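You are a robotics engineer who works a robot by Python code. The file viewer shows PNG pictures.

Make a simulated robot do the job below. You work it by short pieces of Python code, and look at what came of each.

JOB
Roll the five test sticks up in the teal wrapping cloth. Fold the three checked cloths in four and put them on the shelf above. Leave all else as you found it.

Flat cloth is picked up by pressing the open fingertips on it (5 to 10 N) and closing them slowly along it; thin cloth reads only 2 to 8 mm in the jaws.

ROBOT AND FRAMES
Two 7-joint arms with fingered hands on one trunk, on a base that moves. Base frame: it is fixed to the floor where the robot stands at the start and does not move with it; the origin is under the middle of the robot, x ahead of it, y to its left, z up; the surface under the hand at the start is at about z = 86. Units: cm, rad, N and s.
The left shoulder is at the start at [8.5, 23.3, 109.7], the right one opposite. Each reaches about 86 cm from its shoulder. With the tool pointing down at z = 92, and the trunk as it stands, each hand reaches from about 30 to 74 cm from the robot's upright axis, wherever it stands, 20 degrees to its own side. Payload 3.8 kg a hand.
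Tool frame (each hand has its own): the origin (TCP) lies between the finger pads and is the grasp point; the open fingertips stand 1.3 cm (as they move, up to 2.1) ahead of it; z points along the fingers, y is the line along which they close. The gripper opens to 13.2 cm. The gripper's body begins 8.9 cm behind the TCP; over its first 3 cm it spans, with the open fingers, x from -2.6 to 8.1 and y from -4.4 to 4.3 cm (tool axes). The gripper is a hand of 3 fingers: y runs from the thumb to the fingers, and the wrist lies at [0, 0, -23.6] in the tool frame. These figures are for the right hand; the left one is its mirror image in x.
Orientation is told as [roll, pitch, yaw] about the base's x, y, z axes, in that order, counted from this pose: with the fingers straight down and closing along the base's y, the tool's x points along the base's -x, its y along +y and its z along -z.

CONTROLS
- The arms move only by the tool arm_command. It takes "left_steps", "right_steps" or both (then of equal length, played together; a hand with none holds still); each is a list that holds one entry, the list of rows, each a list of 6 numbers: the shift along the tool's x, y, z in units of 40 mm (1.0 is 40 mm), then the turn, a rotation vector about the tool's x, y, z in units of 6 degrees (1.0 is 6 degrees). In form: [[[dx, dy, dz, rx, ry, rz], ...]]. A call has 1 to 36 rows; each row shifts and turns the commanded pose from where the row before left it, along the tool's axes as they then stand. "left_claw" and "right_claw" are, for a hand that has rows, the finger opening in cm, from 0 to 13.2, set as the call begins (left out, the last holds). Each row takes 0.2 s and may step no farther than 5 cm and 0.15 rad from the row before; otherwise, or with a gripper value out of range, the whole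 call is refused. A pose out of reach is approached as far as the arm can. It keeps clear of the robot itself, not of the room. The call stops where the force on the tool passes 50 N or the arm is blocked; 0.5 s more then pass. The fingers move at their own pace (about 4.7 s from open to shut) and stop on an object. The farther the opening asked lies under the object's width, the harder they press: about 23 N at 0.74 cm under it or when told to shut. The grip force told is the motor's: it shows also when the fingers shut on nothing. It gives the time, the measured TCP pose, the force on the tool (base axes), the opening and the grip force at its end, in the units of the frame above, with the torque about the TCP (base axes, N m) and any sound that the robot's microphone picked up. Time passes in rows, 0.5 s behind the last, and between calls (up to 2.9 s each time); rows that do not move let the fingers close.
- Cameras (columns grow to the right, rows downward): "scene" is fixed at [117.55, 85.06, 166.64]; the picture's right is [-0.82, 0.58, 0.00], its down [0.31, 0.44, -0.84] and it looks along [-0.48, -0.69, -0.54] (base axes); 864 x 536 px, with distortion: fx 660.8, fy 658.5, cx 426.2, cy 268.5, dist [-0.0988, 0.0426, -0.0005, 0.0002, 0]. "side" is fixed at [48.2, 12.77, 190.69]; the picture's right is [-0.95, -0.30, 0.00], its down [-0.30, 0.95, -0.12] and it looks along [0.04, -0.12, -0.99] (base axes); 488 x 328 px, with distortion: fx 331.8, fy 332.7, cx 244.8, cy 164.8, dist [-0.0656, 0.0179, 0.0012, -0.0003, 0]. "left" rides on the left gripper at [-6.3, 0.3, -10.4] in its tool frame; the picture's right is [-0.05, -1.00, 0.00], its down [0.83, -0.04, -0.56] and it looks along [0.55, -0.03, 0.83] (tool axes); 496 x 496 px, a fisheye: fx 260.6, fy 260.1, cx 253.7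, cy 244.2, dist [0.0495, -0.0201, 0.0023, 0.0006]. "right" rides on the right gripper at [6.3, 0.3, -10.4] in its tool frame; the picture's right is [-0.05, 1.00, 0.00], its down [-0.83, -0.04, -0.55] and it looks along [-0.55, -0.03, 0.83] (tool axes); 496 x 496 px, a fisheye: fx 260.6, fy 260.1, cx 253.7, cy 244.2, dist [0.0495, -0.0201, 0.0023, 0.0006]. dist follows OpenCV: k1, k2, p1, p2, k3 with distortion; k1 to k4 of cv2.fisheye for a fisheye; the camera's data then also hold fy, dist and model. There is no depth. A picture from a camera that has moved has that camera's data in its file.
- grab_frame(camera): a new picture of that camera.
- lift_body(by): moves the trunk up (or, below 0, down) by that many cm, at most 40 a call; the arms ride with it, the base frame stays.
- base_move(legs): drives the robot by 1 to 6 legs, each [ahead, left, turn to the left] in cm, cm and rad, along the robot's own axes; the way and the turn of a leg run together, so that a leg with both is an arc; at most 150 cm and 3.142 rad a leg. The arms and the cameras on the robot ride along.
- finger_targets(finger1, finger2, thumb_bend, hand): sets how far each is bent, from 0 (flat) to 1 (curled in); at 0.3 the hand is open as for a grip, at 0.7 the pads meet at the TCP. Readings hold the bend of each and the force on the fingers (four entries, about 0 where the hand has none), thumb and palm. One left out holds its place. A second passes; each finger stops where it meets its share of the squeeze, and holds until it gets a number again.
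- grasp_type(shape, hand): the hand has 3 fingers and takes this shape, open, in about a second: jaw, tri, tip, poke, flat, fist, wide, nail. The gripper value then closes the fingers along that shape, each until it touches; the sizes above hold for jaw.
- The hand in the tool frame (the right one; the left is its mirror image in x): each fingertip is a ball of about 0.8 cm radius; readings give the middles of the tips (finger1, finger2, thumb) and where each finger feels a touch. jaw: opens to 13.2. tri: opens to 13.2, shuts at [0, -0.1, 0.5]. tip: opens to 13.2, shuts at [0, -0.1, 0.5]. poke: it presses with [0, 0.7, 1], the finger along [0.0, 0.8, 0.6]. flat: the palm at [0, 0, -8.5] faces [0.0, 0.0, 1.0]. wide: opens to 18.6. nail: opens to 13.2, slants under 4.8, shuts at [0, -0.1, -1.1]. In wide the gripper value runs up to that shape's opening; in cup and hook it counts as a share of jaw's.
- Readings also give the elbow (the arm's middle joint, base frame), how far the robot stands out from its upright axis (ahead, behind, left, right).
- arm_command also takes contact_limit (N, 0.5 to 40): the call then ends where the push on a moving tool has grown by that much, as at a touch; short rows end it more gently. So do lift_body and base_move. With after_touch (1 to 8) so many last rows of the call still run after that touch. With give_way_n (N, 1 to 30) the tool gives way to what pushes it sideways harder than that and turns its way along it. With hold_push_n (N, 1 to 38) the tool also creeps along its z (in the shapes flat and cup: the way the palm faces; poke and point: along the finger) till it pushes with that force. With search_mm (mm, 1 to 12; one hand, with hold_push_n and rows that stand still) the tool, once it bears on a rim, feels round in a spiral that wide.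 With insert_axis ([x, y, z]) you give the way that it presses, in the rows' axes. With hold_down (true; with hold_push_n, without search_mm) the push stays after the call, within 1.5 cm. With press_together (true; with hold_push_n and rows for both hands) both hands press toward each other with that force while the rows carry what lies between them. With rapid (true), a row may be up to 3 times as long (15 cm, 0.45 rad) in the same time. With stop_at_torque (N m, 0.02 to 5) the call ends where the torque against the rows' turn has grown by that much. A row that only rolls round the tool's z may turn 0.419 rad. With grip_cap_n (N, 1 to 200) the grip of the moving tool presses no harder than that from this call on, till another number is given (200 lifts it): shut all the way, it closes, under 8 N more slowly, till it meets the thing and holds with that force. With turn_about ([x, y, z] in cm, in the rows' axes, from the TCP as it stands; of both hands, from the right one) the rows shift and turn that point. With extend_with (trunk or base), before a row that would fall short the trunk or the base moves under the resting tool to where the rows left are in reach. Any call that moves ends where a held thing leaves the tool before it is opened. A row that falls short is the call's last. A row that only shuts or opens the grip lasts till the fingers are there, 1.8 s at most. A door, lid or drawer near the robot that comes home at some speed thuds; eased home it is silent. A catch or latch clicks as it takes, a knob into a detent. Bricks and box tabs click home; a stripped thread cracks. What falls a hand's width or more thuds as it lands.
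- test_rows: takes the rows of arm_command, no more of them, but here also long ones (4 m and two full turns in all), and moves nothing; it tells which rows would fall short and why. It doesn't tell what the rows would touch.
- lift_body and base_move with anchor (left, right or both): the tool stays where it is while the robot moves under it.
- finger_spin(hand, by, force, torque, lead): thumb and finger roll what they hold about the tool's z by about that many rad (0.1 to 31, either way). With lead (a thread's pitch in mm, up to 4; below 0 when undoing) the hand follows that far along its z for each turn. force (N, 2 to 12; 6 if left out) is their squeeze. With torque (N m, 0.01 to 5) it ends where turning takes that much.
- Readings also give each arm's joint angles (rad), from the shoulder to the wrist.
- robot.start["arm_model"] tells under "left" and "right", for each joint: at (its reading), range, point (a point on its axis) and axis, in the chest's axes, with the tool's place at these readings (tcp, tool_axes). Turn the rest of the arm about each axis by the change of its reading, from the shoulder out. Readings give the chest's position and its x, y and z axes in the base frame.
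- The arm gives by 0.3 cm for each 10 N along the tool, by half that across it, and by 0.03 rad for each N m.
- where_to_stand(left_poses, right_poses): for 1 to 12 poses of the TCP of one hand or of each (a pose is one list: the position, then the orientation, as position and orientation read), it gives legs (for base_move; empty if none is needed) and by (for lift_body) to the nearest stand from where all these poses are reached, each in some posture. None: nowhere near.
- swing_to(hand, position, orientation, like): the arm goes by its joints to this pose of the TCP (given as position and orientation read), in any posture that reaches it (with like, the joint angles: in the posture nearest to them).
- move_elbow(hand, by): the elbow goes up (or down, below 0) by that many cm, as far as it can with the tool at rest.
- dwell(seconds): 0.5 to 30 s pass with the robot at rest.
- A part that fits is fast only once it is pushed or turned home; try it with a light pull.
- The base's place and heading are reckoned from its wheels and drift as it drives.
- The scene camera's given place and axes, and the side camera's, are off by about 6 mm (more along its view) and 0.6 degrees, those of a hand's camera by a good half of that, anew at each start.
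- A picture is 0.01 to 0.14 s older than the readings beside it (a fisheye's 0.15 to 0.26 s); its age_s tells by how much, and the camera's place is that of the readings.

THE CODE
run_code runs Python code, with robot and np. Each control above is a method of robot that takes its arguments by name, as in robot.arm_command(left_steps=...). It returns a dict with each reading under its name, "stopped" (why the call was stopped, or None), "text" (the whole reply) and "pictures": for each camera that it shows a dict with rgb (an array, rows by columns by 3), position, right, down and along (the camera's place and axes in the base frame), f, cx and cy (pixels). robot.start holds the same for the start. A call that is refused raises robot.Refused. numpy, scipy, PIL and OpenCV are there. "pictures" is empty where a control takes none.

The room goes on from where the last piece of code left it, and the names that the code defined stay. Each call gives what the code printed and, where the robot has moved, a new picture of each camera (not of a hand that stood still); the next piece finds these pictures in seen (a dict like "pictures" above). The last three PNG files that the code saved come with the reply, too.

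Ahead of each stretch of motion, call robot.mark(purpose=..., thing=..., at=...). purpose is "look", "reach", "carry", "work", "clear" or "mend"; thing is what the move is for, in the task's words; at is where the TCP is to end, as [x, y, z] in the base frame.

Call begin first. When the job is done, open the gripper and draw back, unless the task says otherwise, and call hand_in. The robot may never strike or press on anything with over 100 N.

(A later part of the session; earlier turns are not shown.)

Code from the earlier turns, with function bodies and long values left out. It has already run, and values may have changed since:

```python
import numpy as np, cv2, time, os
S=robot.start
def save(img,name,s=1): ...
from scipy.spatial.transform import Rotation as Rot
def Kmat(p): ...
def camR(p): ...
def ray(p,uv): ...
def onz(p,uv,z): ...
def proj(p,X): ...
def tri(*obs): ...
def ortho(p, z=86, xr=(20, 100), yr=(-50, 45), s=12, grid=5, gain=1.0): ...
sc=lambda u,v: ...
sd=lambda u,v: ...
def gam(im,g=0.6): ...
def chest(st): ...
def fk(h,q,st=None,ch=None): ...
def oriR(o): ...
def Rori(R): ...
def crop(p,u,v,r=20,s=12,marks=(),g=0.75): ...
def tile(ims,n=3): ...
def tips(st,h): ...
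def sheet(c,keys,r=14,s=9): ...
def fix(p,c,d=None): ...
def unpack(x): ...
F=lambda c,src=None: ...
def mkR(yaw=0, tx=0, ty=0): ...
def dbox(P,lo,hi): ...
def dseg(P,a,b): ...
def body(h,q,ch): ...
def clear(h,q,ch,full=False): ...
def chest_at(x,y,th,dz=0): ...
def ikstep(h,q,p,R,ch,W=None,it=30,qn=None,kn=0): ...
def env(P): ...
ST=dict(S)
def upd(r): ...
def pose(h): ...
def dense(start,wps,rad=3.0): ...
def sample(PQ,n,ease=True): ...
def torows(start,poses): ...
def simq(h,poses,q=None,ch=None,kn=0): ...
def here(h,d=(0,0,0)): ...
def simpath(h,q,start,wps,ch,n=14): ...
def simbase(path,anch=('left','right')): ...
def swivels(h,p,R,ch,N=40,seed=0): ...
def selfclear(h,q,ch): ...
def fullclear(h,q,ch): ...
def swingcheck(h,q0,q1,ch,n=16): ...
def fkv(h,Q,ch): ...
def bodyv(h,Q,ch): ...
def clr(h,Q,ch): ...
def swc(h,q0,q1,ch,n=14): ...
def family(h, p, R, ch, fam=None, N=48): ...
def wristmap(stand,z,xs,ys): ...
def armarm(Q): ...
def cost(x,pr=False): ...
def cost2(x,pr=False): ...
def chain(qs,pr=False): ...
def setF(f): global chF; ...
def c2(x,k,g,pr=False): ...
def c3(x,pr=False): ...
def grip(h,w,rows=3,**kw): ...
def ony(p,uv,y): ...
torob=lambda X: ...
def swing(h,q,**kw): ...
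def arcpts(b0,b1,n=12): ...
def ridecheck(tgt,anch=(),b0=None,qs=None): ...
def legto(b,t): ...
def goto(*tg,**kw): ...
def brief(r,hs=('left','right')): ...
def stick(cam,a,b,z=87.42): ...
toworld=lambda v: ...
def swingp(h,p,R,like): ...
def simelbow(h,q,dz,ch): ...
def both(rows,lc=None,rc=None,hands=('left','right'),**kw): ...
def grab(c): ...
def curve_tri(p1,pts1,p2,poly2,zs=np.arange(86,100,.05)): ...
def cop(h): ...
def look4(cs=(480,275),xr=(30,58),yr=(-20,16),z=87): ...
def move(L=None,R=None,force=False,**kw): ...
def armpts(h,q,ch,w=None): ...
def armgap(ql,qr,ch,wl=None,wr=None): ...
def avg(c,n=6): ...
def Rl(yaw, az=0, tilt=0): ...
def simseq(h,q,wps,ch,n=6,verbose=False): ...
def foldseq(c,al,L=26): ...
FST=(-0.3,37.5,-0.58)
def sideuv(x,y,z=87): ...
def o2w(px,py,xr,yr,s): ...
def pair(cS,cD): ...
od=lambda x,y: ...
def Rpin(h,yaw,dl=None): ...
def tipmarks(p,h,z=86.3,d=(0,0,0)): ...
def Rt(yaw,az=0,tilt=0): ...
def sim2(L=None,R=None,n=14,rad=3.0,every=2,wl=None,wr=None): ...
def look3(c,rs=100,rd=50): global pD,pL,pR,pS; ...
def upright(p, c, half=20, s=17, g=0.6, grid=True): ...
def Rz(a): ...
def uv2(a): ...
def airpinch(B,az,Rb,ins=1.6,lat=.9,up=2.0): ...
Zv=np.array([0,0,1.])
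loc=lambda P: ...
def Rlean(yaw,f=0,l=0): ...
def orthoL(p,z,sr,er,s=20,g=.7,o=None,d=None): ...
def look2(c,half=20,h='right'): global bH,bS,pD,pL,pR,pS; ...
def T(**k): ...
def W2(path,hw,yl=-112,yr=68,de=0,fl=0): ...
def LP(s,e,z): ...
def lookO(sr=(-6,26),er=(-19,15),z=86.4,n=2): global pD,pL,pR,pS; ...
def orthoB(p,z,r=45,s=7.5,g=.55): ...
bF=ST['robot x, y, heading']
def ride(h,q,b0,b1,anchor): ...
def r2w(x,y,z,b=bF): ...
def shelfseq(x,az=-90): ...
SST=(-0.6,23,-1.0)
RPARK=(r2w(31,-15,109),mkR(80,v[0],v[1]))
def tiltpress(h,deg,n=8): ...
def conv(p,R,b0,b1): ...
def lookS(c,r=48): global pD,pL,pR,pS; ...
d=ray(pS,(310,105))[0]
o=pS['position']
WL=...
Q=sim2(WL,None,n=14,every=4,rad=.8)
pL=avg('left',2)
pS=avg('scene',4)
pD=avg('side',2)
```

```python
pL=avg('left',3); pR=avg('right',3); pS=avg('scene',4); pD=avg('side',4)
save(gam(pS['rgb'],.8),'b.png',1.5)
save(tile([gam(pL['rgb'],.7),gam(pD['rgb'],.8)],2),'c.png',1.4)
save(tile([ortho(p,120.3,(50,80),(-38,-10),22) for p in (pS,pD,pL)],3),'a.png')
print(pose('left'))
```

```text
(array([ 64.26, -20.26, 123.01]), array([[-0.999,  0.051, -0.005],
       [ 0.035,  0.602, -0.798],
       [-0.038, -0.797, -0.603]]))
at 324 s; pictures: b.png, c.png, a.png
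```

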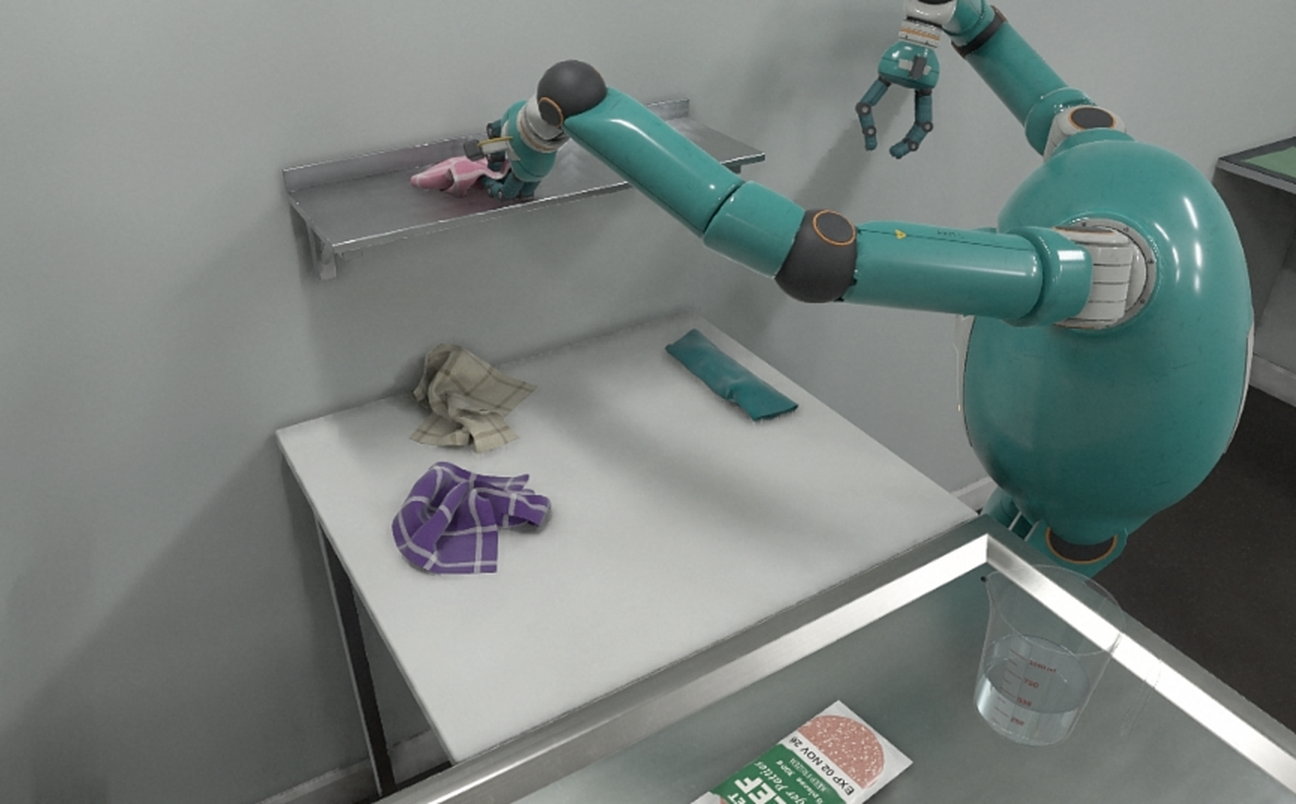

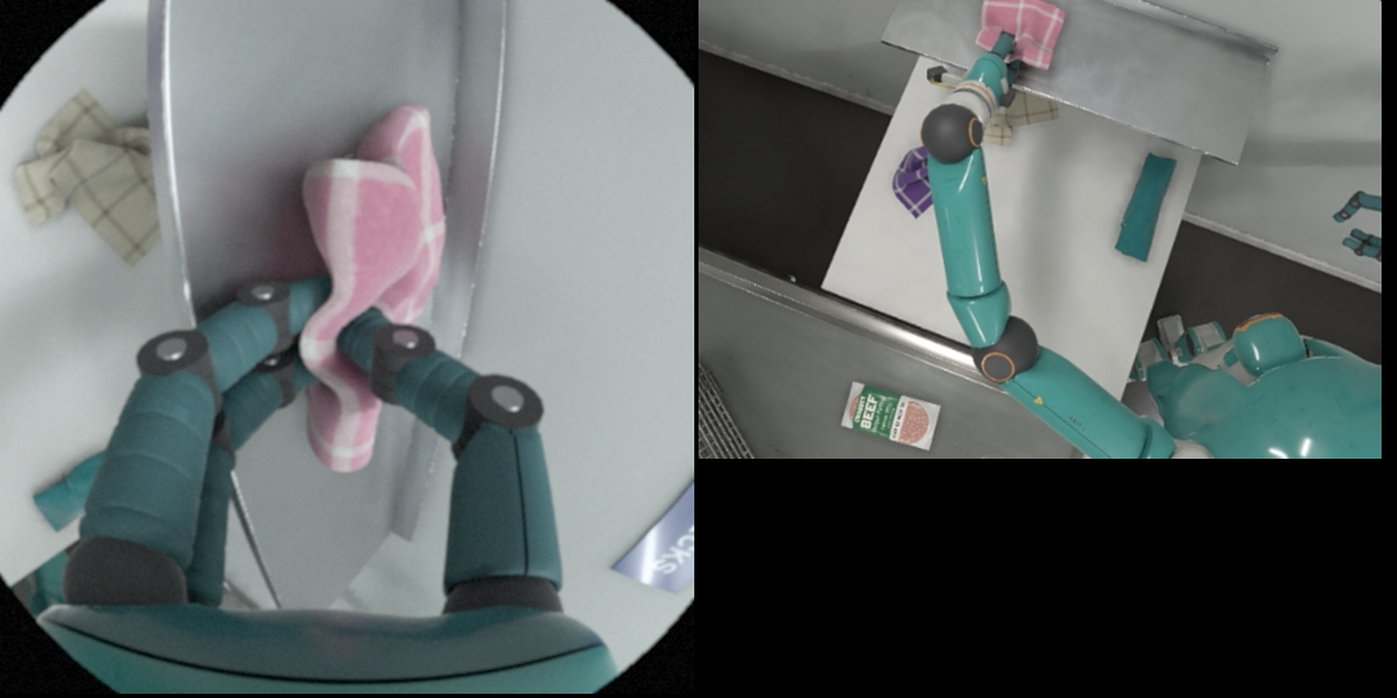

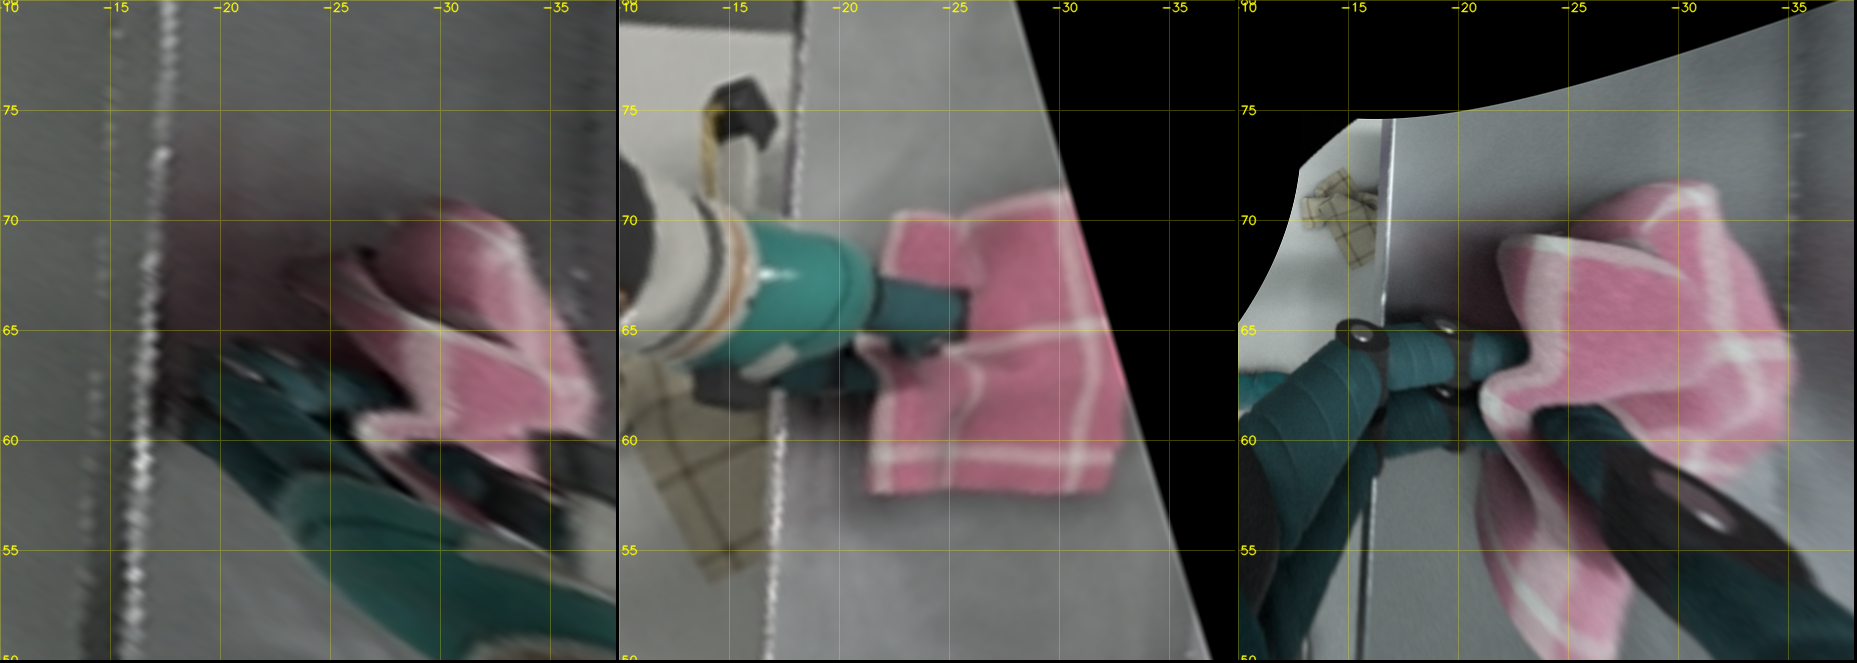

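```python
p,R=pose('left')
w=[((64.3,-17.0,123.6),Rt(-3,-90,53)),((64.3,-9,126.5),Rt(-3,-90,48))]
sim2(L=w,n=6,every=1);
```

```text
l [ 64. -19. 123.] q[ 1.59  1.11 -0.8   0.97 -1.4   1.16 -0.43] e0.0 (9.2, 'shelf', 'hand') self19 |  (34.7, 'upper', 'upper')
l [ 64. -17. 124.] q[ 1.57  1.18 -0.79  1.05 -1.38  1.19 -0.41] e0.0 (11.2, 'shelf', 'hand') self20 |  (34.7, 'upper', 'upper')
l [ 64. -14. 125.] q[ 1.56  1.24 -0.78  1.1  -1.36  1.22 -0.39] e0.0 (13.4, 'shelf', 'hand') self20 |  (34.7, 'upper', 'upper')
l [ 64. -12. 125.] q[ 1.56  1.29 -0.77  1.14 -1.34  1.27 -0.38] e0.0 (15.8, 'shelf', 'hand') self20 |  (34.7, 'upper', 'upper')
l [ 64. -10. 126.] q[ 1.57  1.33 -0.76  1.16 -1.33  1.31 -0.38] e0.0 (17.6, 'shelf', 'hand') self20 |  (34.7, 'upper', 'upper')
l [ 64.  -9. 126.] q[ 1.57  1.35 -0.76  1.17 -1.32  1.33 -0.37] e0.0 (18.5, 'shelf', 'hand') self20 |  (34.7, 'upper', 'upper')
at 324 s; pictures: none, as the robot has not moved
```

```python
robot.mark(purpose='clear',thing='pink checked cloth',at=[64.3,-9,126.5])
grip('left',2.6,rows=4)
move(L=w,n=8)
lookS((64,-26,121))
```

```text
t 325.8 stopped: None
  left [ 64.24 -20.27 123.11] [-52.8  -2.2  -2. ] F [-0.8, -0.7, 3.6] w 2.48 gf 0.1 elb [ 51.  22. 125.] q [ 1.61  1.07 -0.81  0.9  -1.41  1.17 -0.46] (8.2, 'shelf', 'hand')
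t 328.0 stopped: None
  left [ 64.3   -8.92 126.33] [-48.3  -2.3  -1.7] F [-1.1, -0.2, 0.5] w 2.52 gf 0.1 elb [ 52.  31. 126.] q [ 1.55  1.36 -0.75  1.19 -1.32  1.32 -0.36] (18.5, 'shelf', 'hand')
at 328 s; pictures: scene, left, side, a.png
```

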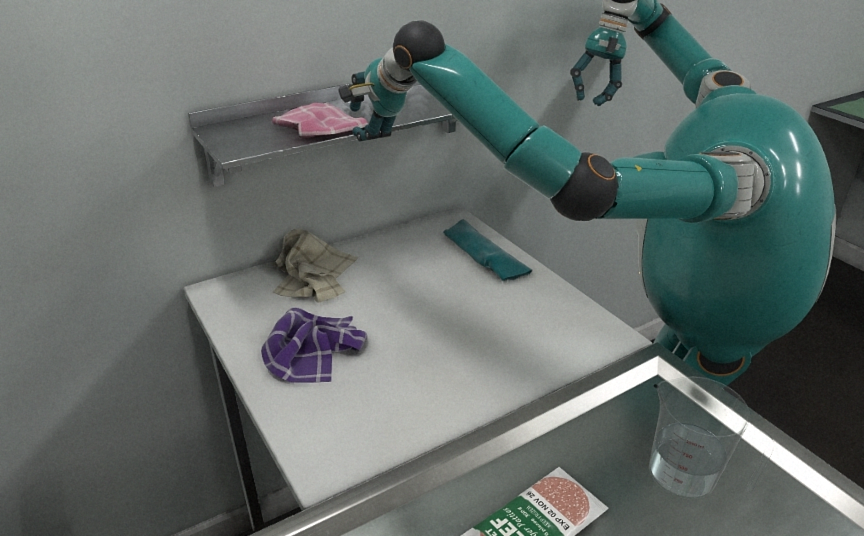

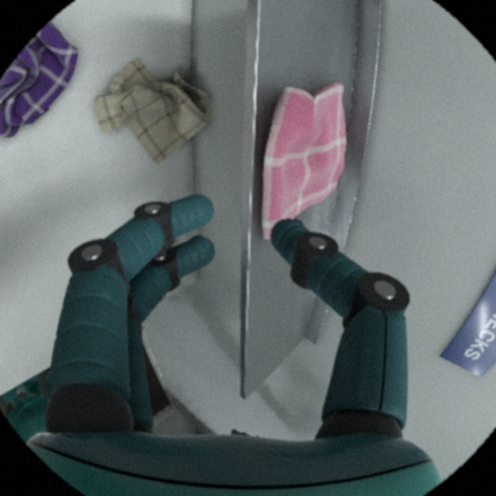

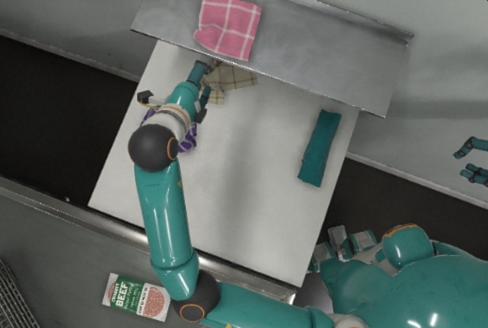

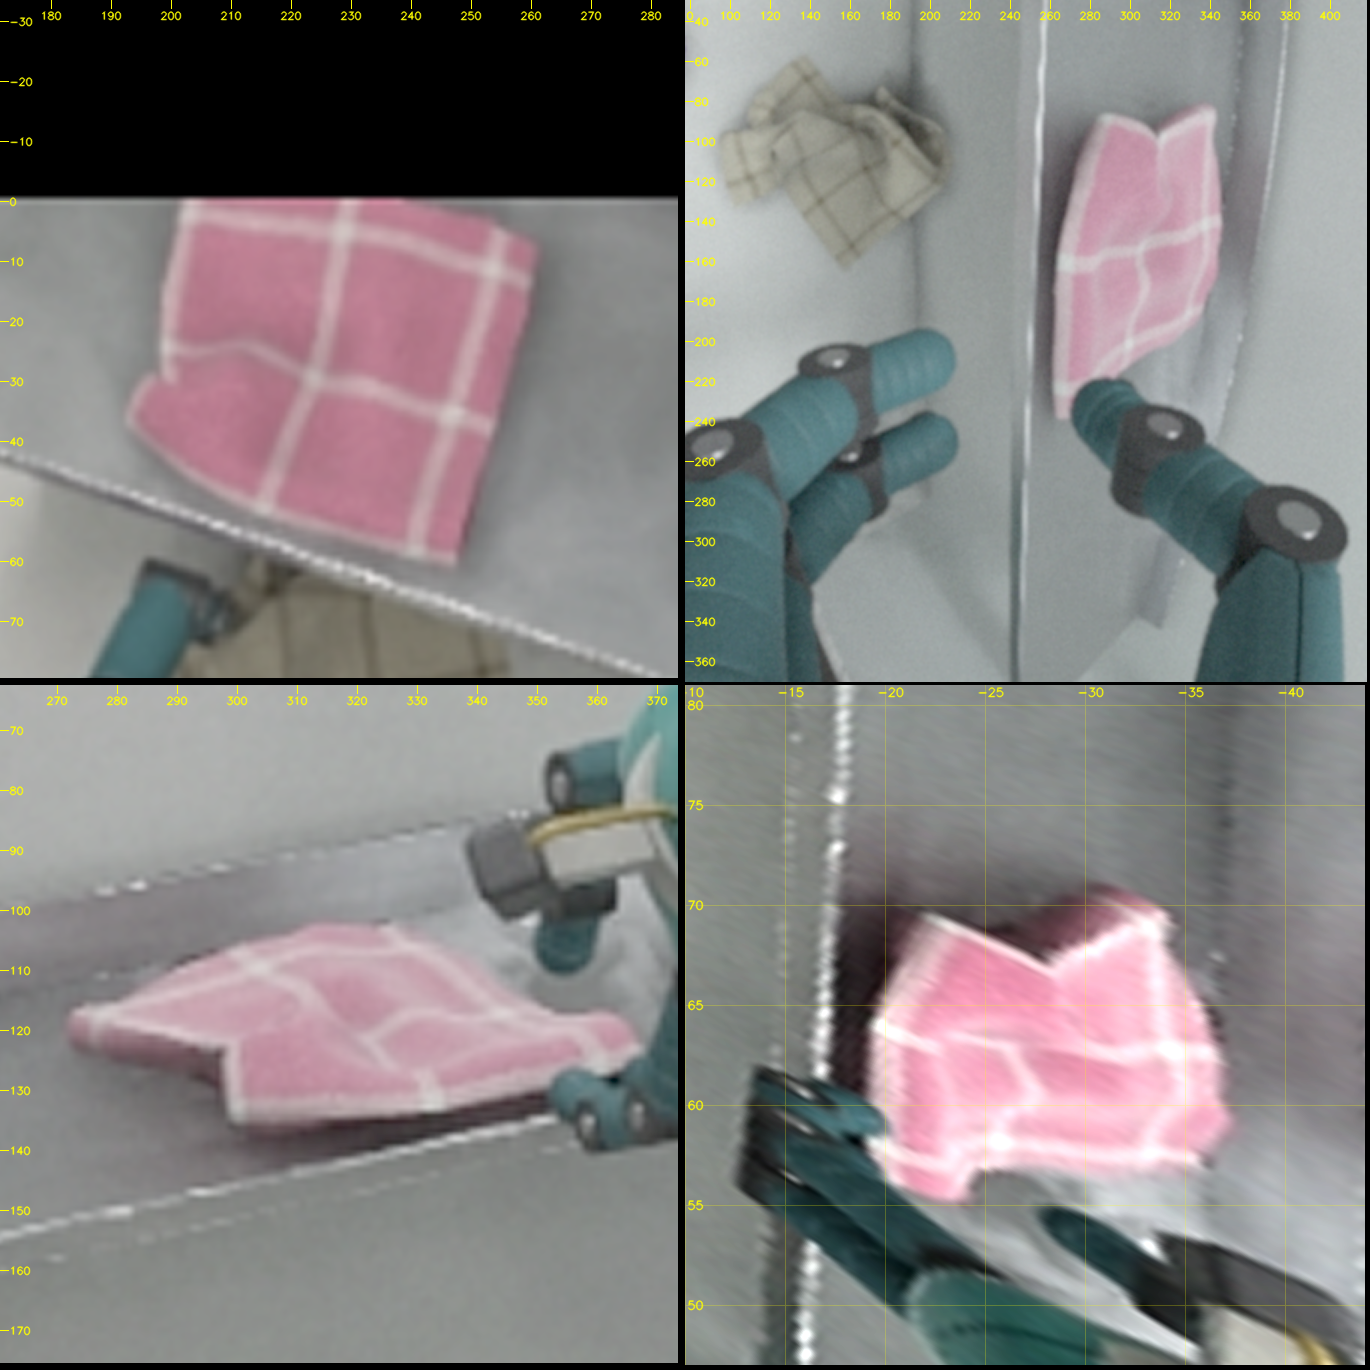

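```python
pL=avg('left',6); pS=avg('scene',10); pD=avg('side',6)
save(tile([crop(pL,303,160,r=85,s=5,g=.9),crop(pS,320,120,r=53,s=8,g=.7),crop(pD,227,30,r=42,s=10,g=.9)],3),'a.png')
```

```text
at 328 s; pictures: none, as the robot has not moved
```

View a.png

```text
The path a.png is not an absolute path, it should start with `/`. Maybe you meant /a.png?
```

```python
save(tile([crop(pL,303,160,r=85,s=5,g=1.2),crop(pS,320,120,r=53,s=8,g=.9),crop(pD,227,30,r=42,s=10,g=1.1)],2),'b.png')
```

```text
at 328 s; pictures: b.png
```

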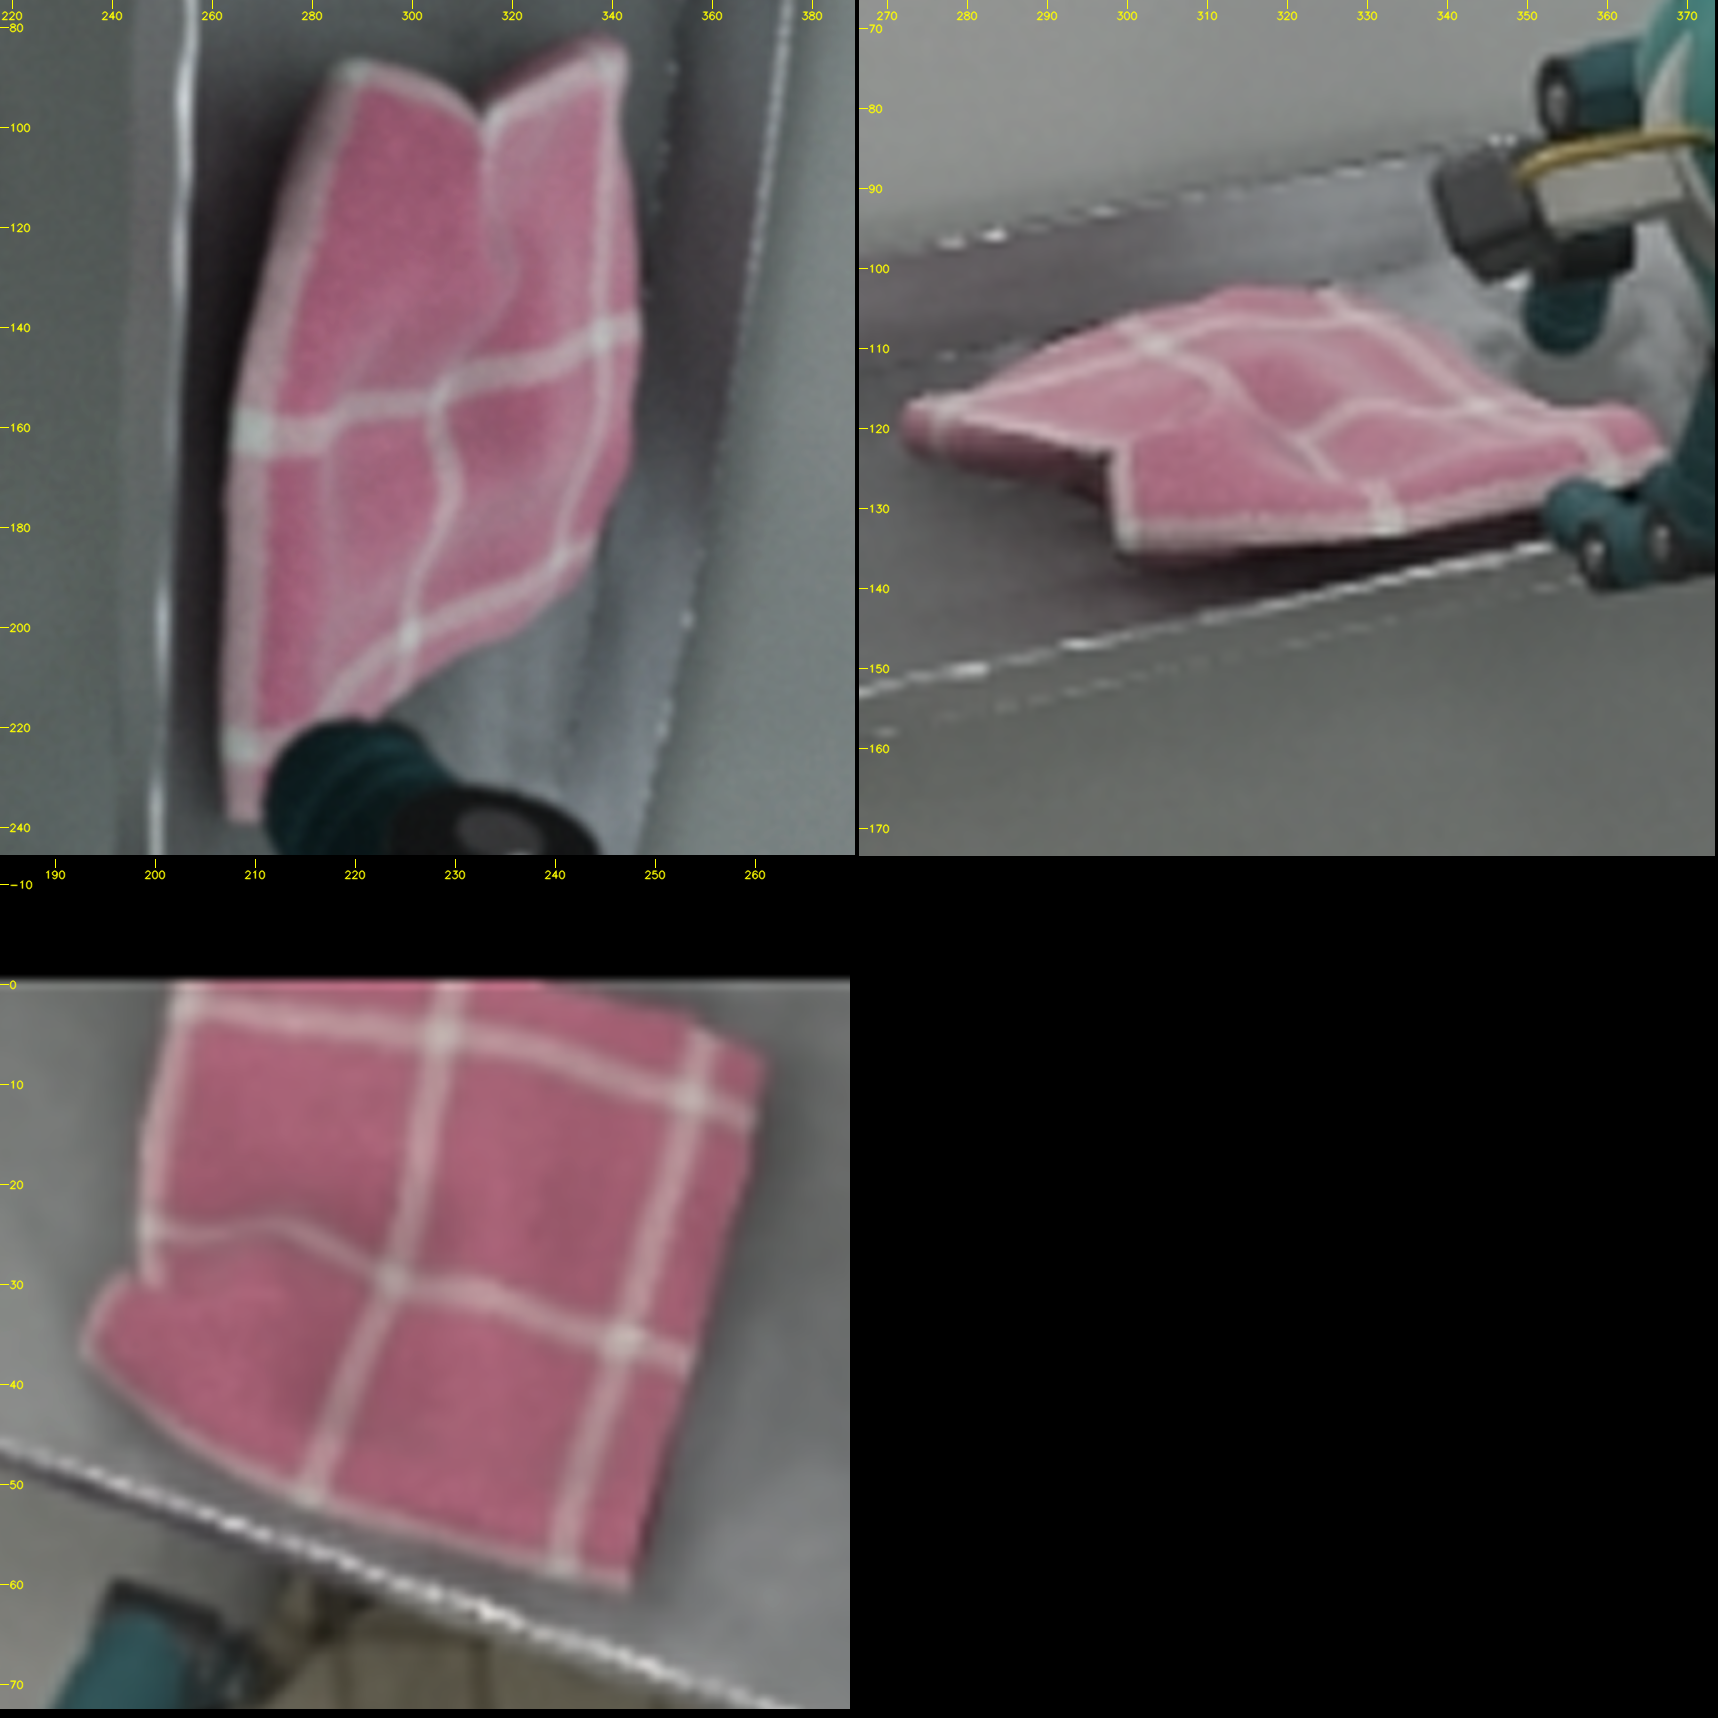

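```python
pts={'mid':dict(L=(306,153),S=(312.5,114),D=(223.7,29.3)),
'back mid':dict(L=(338,142),S=(303.5,109.5),D=(228.7,4.8)),
'back near':dict(L=(331,187),S=(329,106),D=(253.7,11.3)),
'mid near':dict(L=(300,201.5),S=(344,117),D=(246.8,35.7)),
'front mid':dict(L=(268,161),S=(332.5,131.5),D=(216,51)),
'front near':dict(L=(266,224),S=(360,125),D=(241,58)),
'front far':dict(L=(288,89),S=(300,132.5),D=(193.5,36)),
'back far':dict(L=(339,88),S=(277,118),D=(203,1.5)),
'mid far':dict(L=(315,100),S=(299,122),D=(199.5,25))}
for k,v in pts.items(): print(k,T(**v))
print(ST['time'] if 'time' in ST else None, pose('left')[0])
```

```text
mid (array([ 64.83, -24.14, 121.72]), [0.81, 1.25, 0.59])
back mid (array([ 65.05, -29.81, 121.83]), [0.31, 0.25, 0.09])
back near (array([ 59.22, -30.29, 121.32]), [0.26, 0.19, 0.08])
mid near (array([ 59.04, -24.34, 120.66]), [0.23, 0.2, 0.04])
front mid (array([ 64.64, -18.66, 120.66]), [0.36, 0.27, 0.13])
front near (array([ 58.68, -18.66, 120.66]), [0.34, 0.24, 0.12])
front far (array([ 70.51, -20.29, 121.3 ]), [0.46, 0.31, 0.24])
back far (array([ 71.07, -28.98, 121.68]), [0.39, 0.25, 0.18])
mid far (array([ 69.63, -22.61, 122.47]), [0.47, 0.39, 0.24])
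328.0 [ 64.3   -8.92 126.33]
at 328 s; pictures: none, as the robot has not moved
```

```python
p0={c:fix(dict(robot.start['pictures'][c]),c) for c in ('scene','side')}
pS=avg('scene',10); pD=avg('side',6); pL=avg('left',4)
save(tile([ortho(pS,86.3,(64,92),(-16,12),28,gain=1.4),ortho(p0['side'],86.3,(64,92),(-16,12),28,gain=1.4),crop(pS,314,346,r=60,s=6.5 if 0 else 6,g=.6),crop(pL,45,85,r=60,s=6,g=.6)],2),'c.png')
```

```text
at 328 s; pictures: c.png
```

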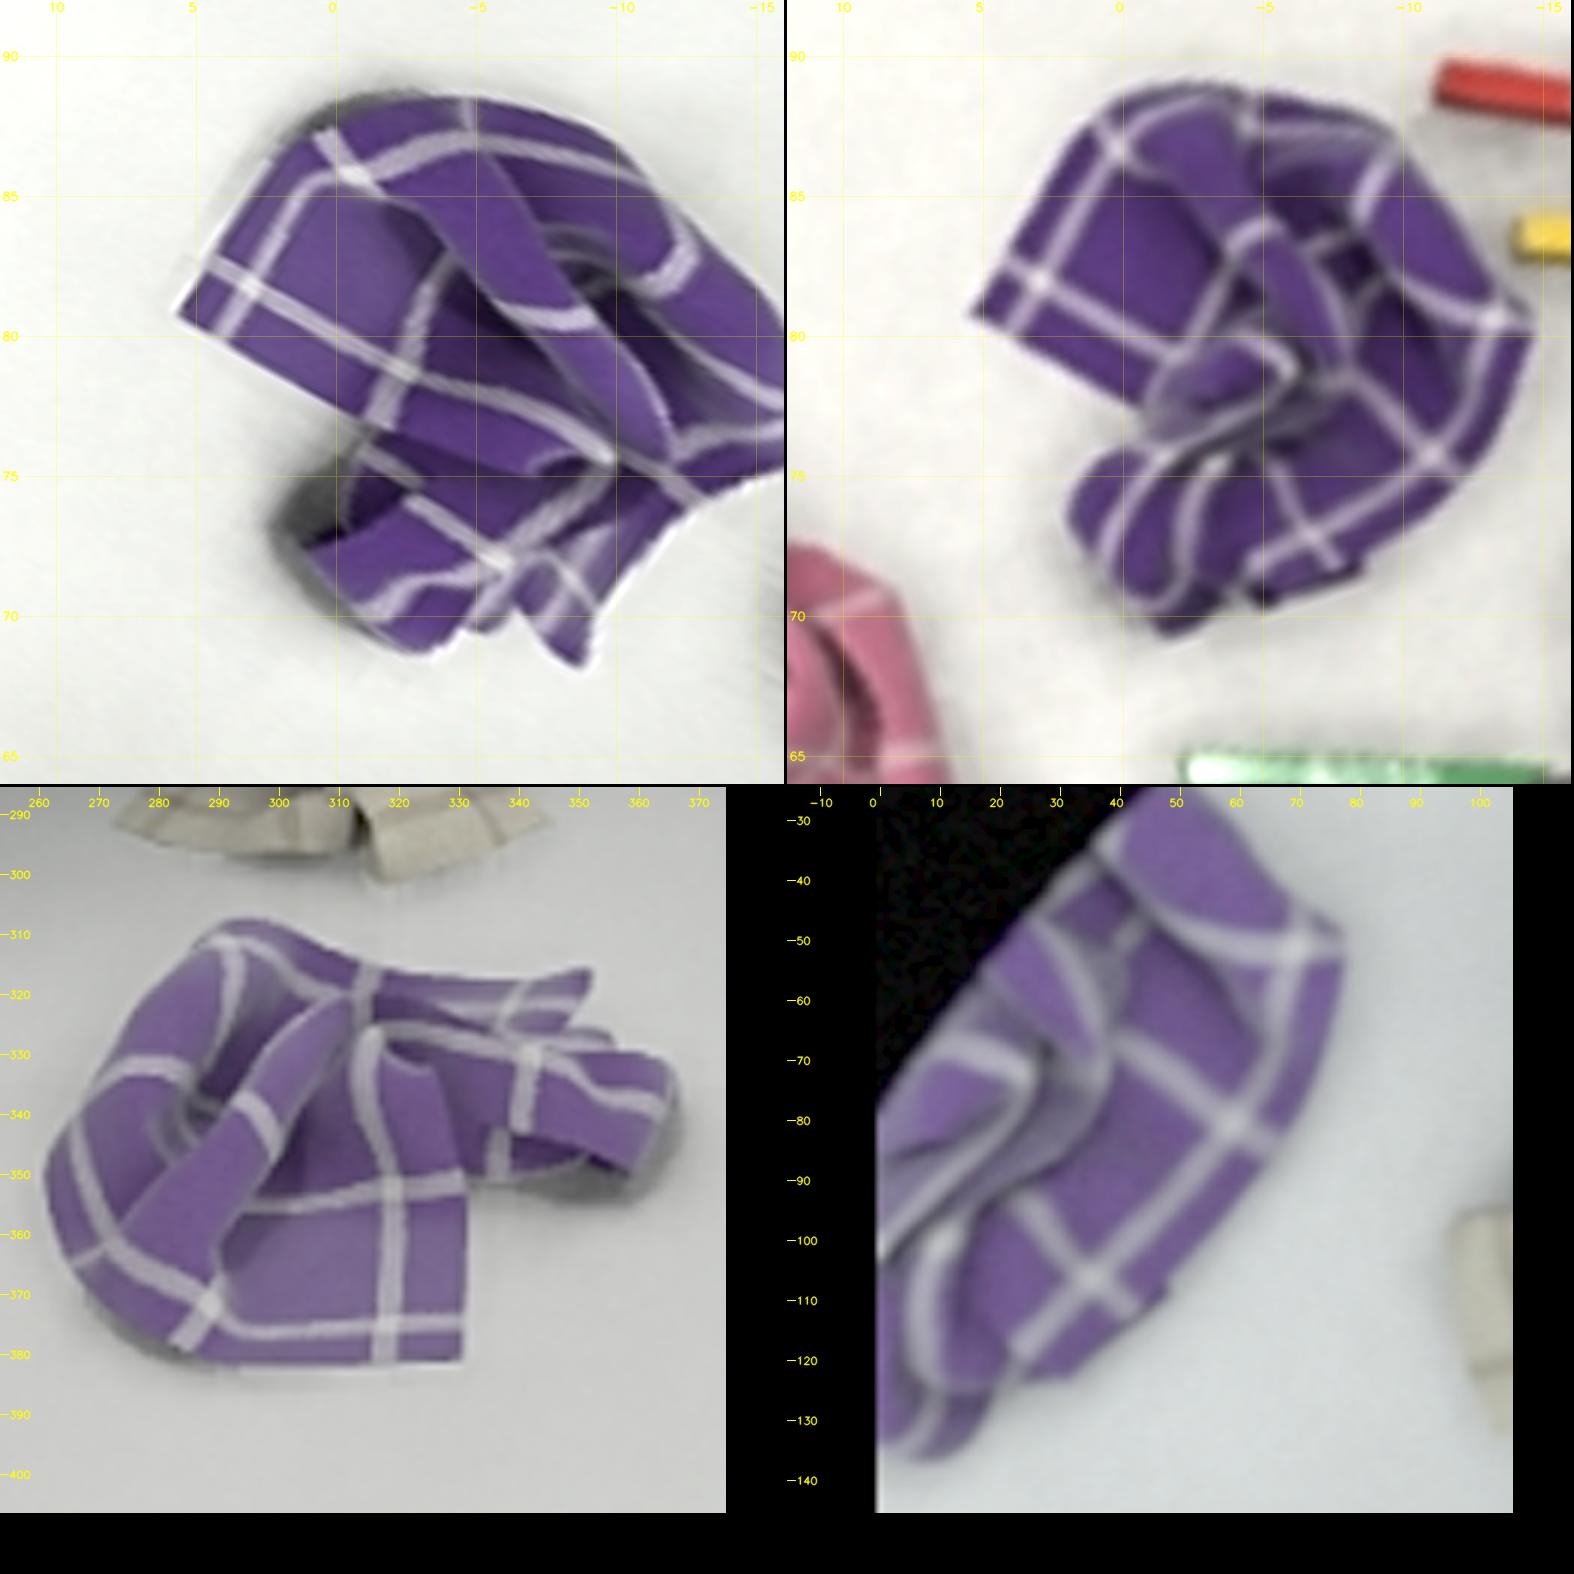

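```python
print([k for k in ST.keys()])
for k in ST:
    if 'stand' in k or 'out' in k or 'trunk' in k or 'chest' in k: print(k,ST[k],S.get(k))
print(RPARK, FST,SST,bF)
A=np.array([80.8,5.6,0]); e1=uv2(-119); e2=uv2(-30)
P1=A+2.1*e1+3.5*e2+87.5*Zv; P2=A+3.5*e1+2.1*e2+87.5*Zv
print(P1,P2)
r=robot.where_to_stand(left_poses=[[float(v) for v in P1]+[0,0,float(np.radians(-119))]]); print(r['text'])
r=robot.where_to_stand(left_poses=[[float(v) for v in P2]+[0,0,float(np.radians(-30))]]); print(r['text'])
```

```text
['stopped', 'text', 'time', 'left_position', 'left_orientation', 'left_force', 'left_ft_torque', 'left_grip_width', 'left_grip_force', 'left_shape', 'left_bend', 'left_finger forces', 'left_fingertips', 'left_joint angles', 'left_elbow', 'right_position', 'right_orientation', 'right_force', 'right_ft_torque', 'right_grip_width', 'right_grip_force', 'right_shape', 'right_bend', 'right_finger forces', 'right_fingertips', 'right_joint angles', 'right_elbow', 'trunk travel left (down, up)', 'robot x, y, heading', 'stands out', 'chest position', 'chest axes', 'pictures', 'arm_model', "left joints allow a turn about the tool's z of", 'left_mean force', 'left_touch', 'right_mean force', 'stops so far', 'stopped in leg 2', 'stopped in row 6 (left hand)', "right joints allow a turn about the tool's z of", 'stopped in row 4 (left hand)', 'right_touch', 'right hand out of reach, approached as far as the arm can', 'stopped in row 3 (left hand)']
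trunk travel left (down, up) [-47.7, 0.5] [-38.2, 9.9]
stands out [65.0, 28.0, 56.0, 55.0] [61.0, 28.0, 49.0, 31.0]
chest position [-1.22, 23.75, 118.01] [3.92, -0.01, 108.17]
chest axes [[0.5443, -0.8266, -0.1431], [0.8352, 0.55, 0.0], [0.0787, -0.1195, 0.9897]] [[0.8989, 0.0, -0.4382], [0.0, 1.0, 0.0], [0.4382, 0.0, 0.8989]]
left joints allow a turn about the tool's z of [2.618, -3.316] 0
right joints allow a turn about the tool's z of [1.92, -4.363] 0
right hand out of reach, approached as far as the arm can row 9 (row 9: joint 4, 6 at its end (1 is at the shoulder); short by 1.3 cm and 0.017 rad) None
(array([ 17.461,   8.139, 109.   ]), array([[-0.153, -0.957,  0.248],
       [-0.974,  0.188,  0.126],
       [-0.167, -0.222, -0.961]])) (-0.3, 37.5, -0.58) (-0.6, 23, -1.0) [-0.19, 37.71, -0.582]
[82.813  2.013 87.5  ] [80.922  1.489 87.5  ]
legs: [[22.5, -7.5, 0.0]]
by: -10.0
legs: [[22.5, -7.5, 0.0]]
by: -10.0
at 328 s; pictures: scene, side
```

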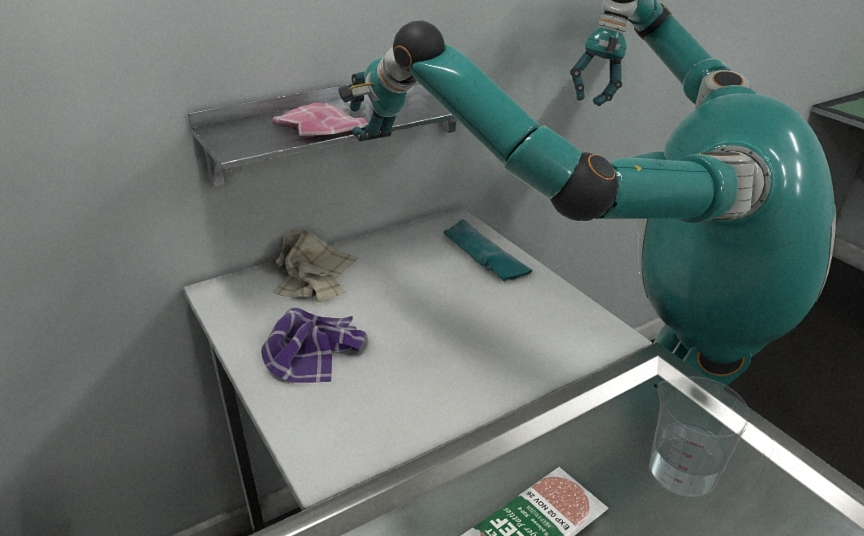

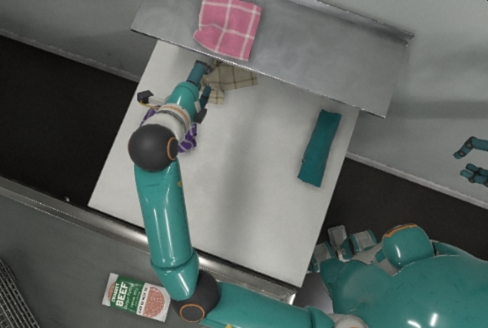

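```python
print(ST['right_elbow'],ST['right_joint angles'],ST['left_joint angles'])
b0=ST['robot x, y, heading']
ch0=chest_at(*b0)
# right arm after lowering the trunk: tool goes straight down 9.5
pr,Rr=pose('right'); q=np.array(ST['right_joint angles'])
c1,C1=chest(ST)
def chmix(t):
    return c1*(1-t)+ch0[0]*t, C1@Rot.from_rotvec(t*Rot.from_matrix(C1.T@ch0[1]).as_rotvec()).as_matrix()
for t in np.linspace(.1,1,10): q,e=ikstep('right',q,pr-9.5*t*Zv,Rr,chmix(t))
qr=q; print(qr.round(2),clear('right',qr,ch0),fk('right',qr,ch=ch0)[2][3].round(1))
for b in [(-0.4,22.4,-1.0),(-0.4,22.4,-1.3),(0,18,-1.2),(0,15,-1.2),(0,15,-1.3),(1,15,-1.3),(1,12,-1.4),(0,18,-1.3)]:
    ch=chest_at(*b); pts=fk('left',ST['left_joint angles'],ch=ch)[2]; sh=pts[1]
    print(b,'sh',sh.round(1),'P1',np.linalg.norm(P1+23.6*Zv-sh).round(1),'beige',np.linalg.norm(np.array([60,-25,111])-sh).round(1),clear('right',qr,ch),'chest',ch[0].round(1))
```

```text
[-27.9, -22.11, 129.7] [1.731, 1.33, -0.74, 2.218, -1.028, 1.655, 1.037] [1.553, 1.358, -0.754, 1.192, -1.319, 1.319, -0.365]
[ 2.04  1.39 -0.57  2.34 -0.91  1.72  1.23] (0.2, 'wall', 'upper') [-24.4 -27.1 118.8]
(-0.4, 22.4, -1.0) sh [ 24.1  28.1 108.1] P1 64.4 beige 64.2 (0.3, 'wall', 'upper') chest [  1.7  19.1 108.2]
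(-0.4, 22.4, -1.3) sh [ 24.7  20.7 108.1] P1 61.1 beige 57.8 (9.0, 'wall', 'upper') chest [  0.6  18.6 108.2]
(0, 18, -1.2) sh [ 25.1  18.8 108.1] P1 60.1 beige 56.0 (1.3, 'wall', 'upper') chest [  1.4  14.3 108.2]
(0, 15, -1.2) sh [ 25.1  15.8 108.1] P1 59.4 beige 53.7 (-1.7, 'wall', 'upper') chest [  1.4  11.3 108.2]
(0, 15, -1.3) sh [ 25.1  13.3 108.1] P1 58.9 beige 51.9 (1.6, 'wall', 'upper') chest [  1.   11.2 108.2]
(1, 15, -1.3) sh [ 26.1  13.3 108.1] P1 57.9 beige 51.2 (1.7, 'wall', 'upper') chest [  2.   11.2 108.2]
(1, 12, -1.4) sh [ 25.8   7.8 108.1] P1 57.4 beige 47.5 (2.5, 'wall', 'upper') chest [  1.7   8.1 108.2]
(0, 18, -1.3) sh [ 25.1  16.3 108.1] P1 59.5 beige 54.1 (4.6, 'wall', 'upper') chest [  1.   14.2 108.2]
at 328 s; pictures: none, as the robot has not moved
```

```python
SP=(-0.3,17,-1.32)
b0=list(ST['robot x, y, heading'])
def chride(ch,b0,b1):
    p,C=conv(ch[0],ch[1],b0,b1); return p,C
def lowersim(h,q,cha,chb,dz):
    p,R,_,_=fk(h,q,ch=cha); m=(1e9,); em=0
    for t in np.linspace(.1,1,10):
        ch=(cha[0]*(1-t)+chb[0]*t, cha[1]@Rot.from_rotvec(t*Rot.from_matrix(cha[1].T@chb[1]).as_rotvec()).as_matrix())
        q,e=ikstep(h,q,p+dz*t*Zv,R,ch); m=min(m,clear(h,q,ch)); em=max(em,e)
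    return q,m,round(em,1)
chR=chest(ST); chSPr=chride(chR,b0,SP); chSP=chest_at(*SP)
for pre in [(76,2,112),(74,0,118)]:
  for yaw in(-119,):
    pp,Rp=conv(pre,Rt(yaw,-15,10),SP,b0); print('pre',pp.round(1))
    o=simseq('left',ST['left_joint angles'],[(pp,Rp)],chR,verbose=True); q=o[-1][3]
    print([clear('left',q,chride(chR,b0,b))[0] for b in arcpts(b0,SP,6)],[clear('right',ST['right_joint angles'],chride(chR,b0,b))[0] for b in arcpts(b0,SP,6)])
    q,m,e=lowersim('left',q,chSPr,chSP,-9.5); print(q.round(2),m,e)
    o=simseq('left',q,[(P1+6*Zv,Rt(yaw)),(P1,Rt(yaw)),(P1+[-8,2,14],Rt(yaw)),((62,0,120),Rt(yaw,-15,20))],chSP,verbose=True)
print(lowersim('right',np.array(ST['right_joint angles']),chSPr,chSP,-9.5))
```

```text
pre [ 76.7  32.8 112. ]
   l [ 76.7  32.8 112. ] ((19.6, 'beak', 'upper'), 0.0, np.float64(0.11)) [ 1.15  1.93 -0.95  1.22 -1.4   1.61 -2.67] [ 48.  48. 129.]
[20.0, 20.7, 21.6, 23.0, 22.5, 17.7, 12.8] [4.9, 5.5, 6.1, 6.9, 7.9, 8.9, 10.0]
[ 1.25  2.28 -1.03  1.36 -1.12  1.44 -2.76] (12.5, 'shelf', 'cam') 0.0
   l [82.8  2.  93.5] ((14.1, 'shelf', 'cam'), 4.0, np.float64(0.02)) [ 0.52  1.69  0.22  0.69 -1.71  1.8  -2.98] [ 57.  17. 111.]
   l [82.8  2.  87.5] ((9.0, 'table', 'hand'), 2.9, np.float64(0.02)) [ 0.44  1.6   0.22  0.75 -1.71  1.7  -2.98] [ 57.  18. 108.]
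   l [ 74.8   4.  101.5] ((11.8, 'table', 'hand'), 0.0, np.float64(0.06)) [-0.63  1.69  1.36  1.16 -1.52  1.92 -2.73] [ 55.  24. 115.]
   l [ 62   0 120] ((12.1, 'shelf', 'cam'), 10.8, np.float64(0.02)) [-1.13  1.7   2.41  1.67 -1.53  1.99 -2.25] [ 54.  25. 120.]
pre [ 75.4  30.3 118. ]
   l [ 75.4  30.3 118. ] ((20.0, 'shelf', 'hand'), 0.0, np.float64(0.03)) [ 1.5   1.85 -1.03  1.16 -1.54  1.84 -2.64] [ 49.  46. 129.]
[20.6, 21.4, 22.6, 24.0, 21.9, 17.5, 13.4] [4.9, 5.5, 6.1, 6.9, 7.9, 8.9, 10.0]
[ 1.61  2.15 -0.95  1.31 -1.38  1.79 -2.66] (10.4, 'shelf', 'cam') 0.0
   l [82.8  2.  93.5] ((10.8, 'shelf', 'cam'), 3.9, np.float64(0.02)) [ 0.48  1.77  0.    0.69 -1.46  1.71 -2.98] [ 57.  17. 113.]
   l [82.8  2.  87.5] ((8.9, 'table', 'hand'), 2.8, np.float64(0.02)) [ 0.41  1.69  0.    0.75 -1.46  1.6  -2.98] [ 57.  18. 110.]
   l [ 74.8   4.  101.5] ((11.8, 'table', 'hand'), 0.0, np.float64(0.05)) [-0.55  1.69  1.32  1.16 -1.54  1.94 -2.73] [ 56.  24. 114.]
   l [ 62   0 120] ((12.1, 'shelf', 'cam'), 10.8, np.float64(0.02)) [-1.13  1.7   2.41  1.67 -1.53  1.99 -2.25] [ 54.  25. 120.]
(array([ 2.037,  1.392, -0.573,  2.338, -0.906,  1.722,  1.226]), (4.4, 'wall', 'upper'), 0.0)
at 328 s; pictures: none, as the robot has not moved
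```

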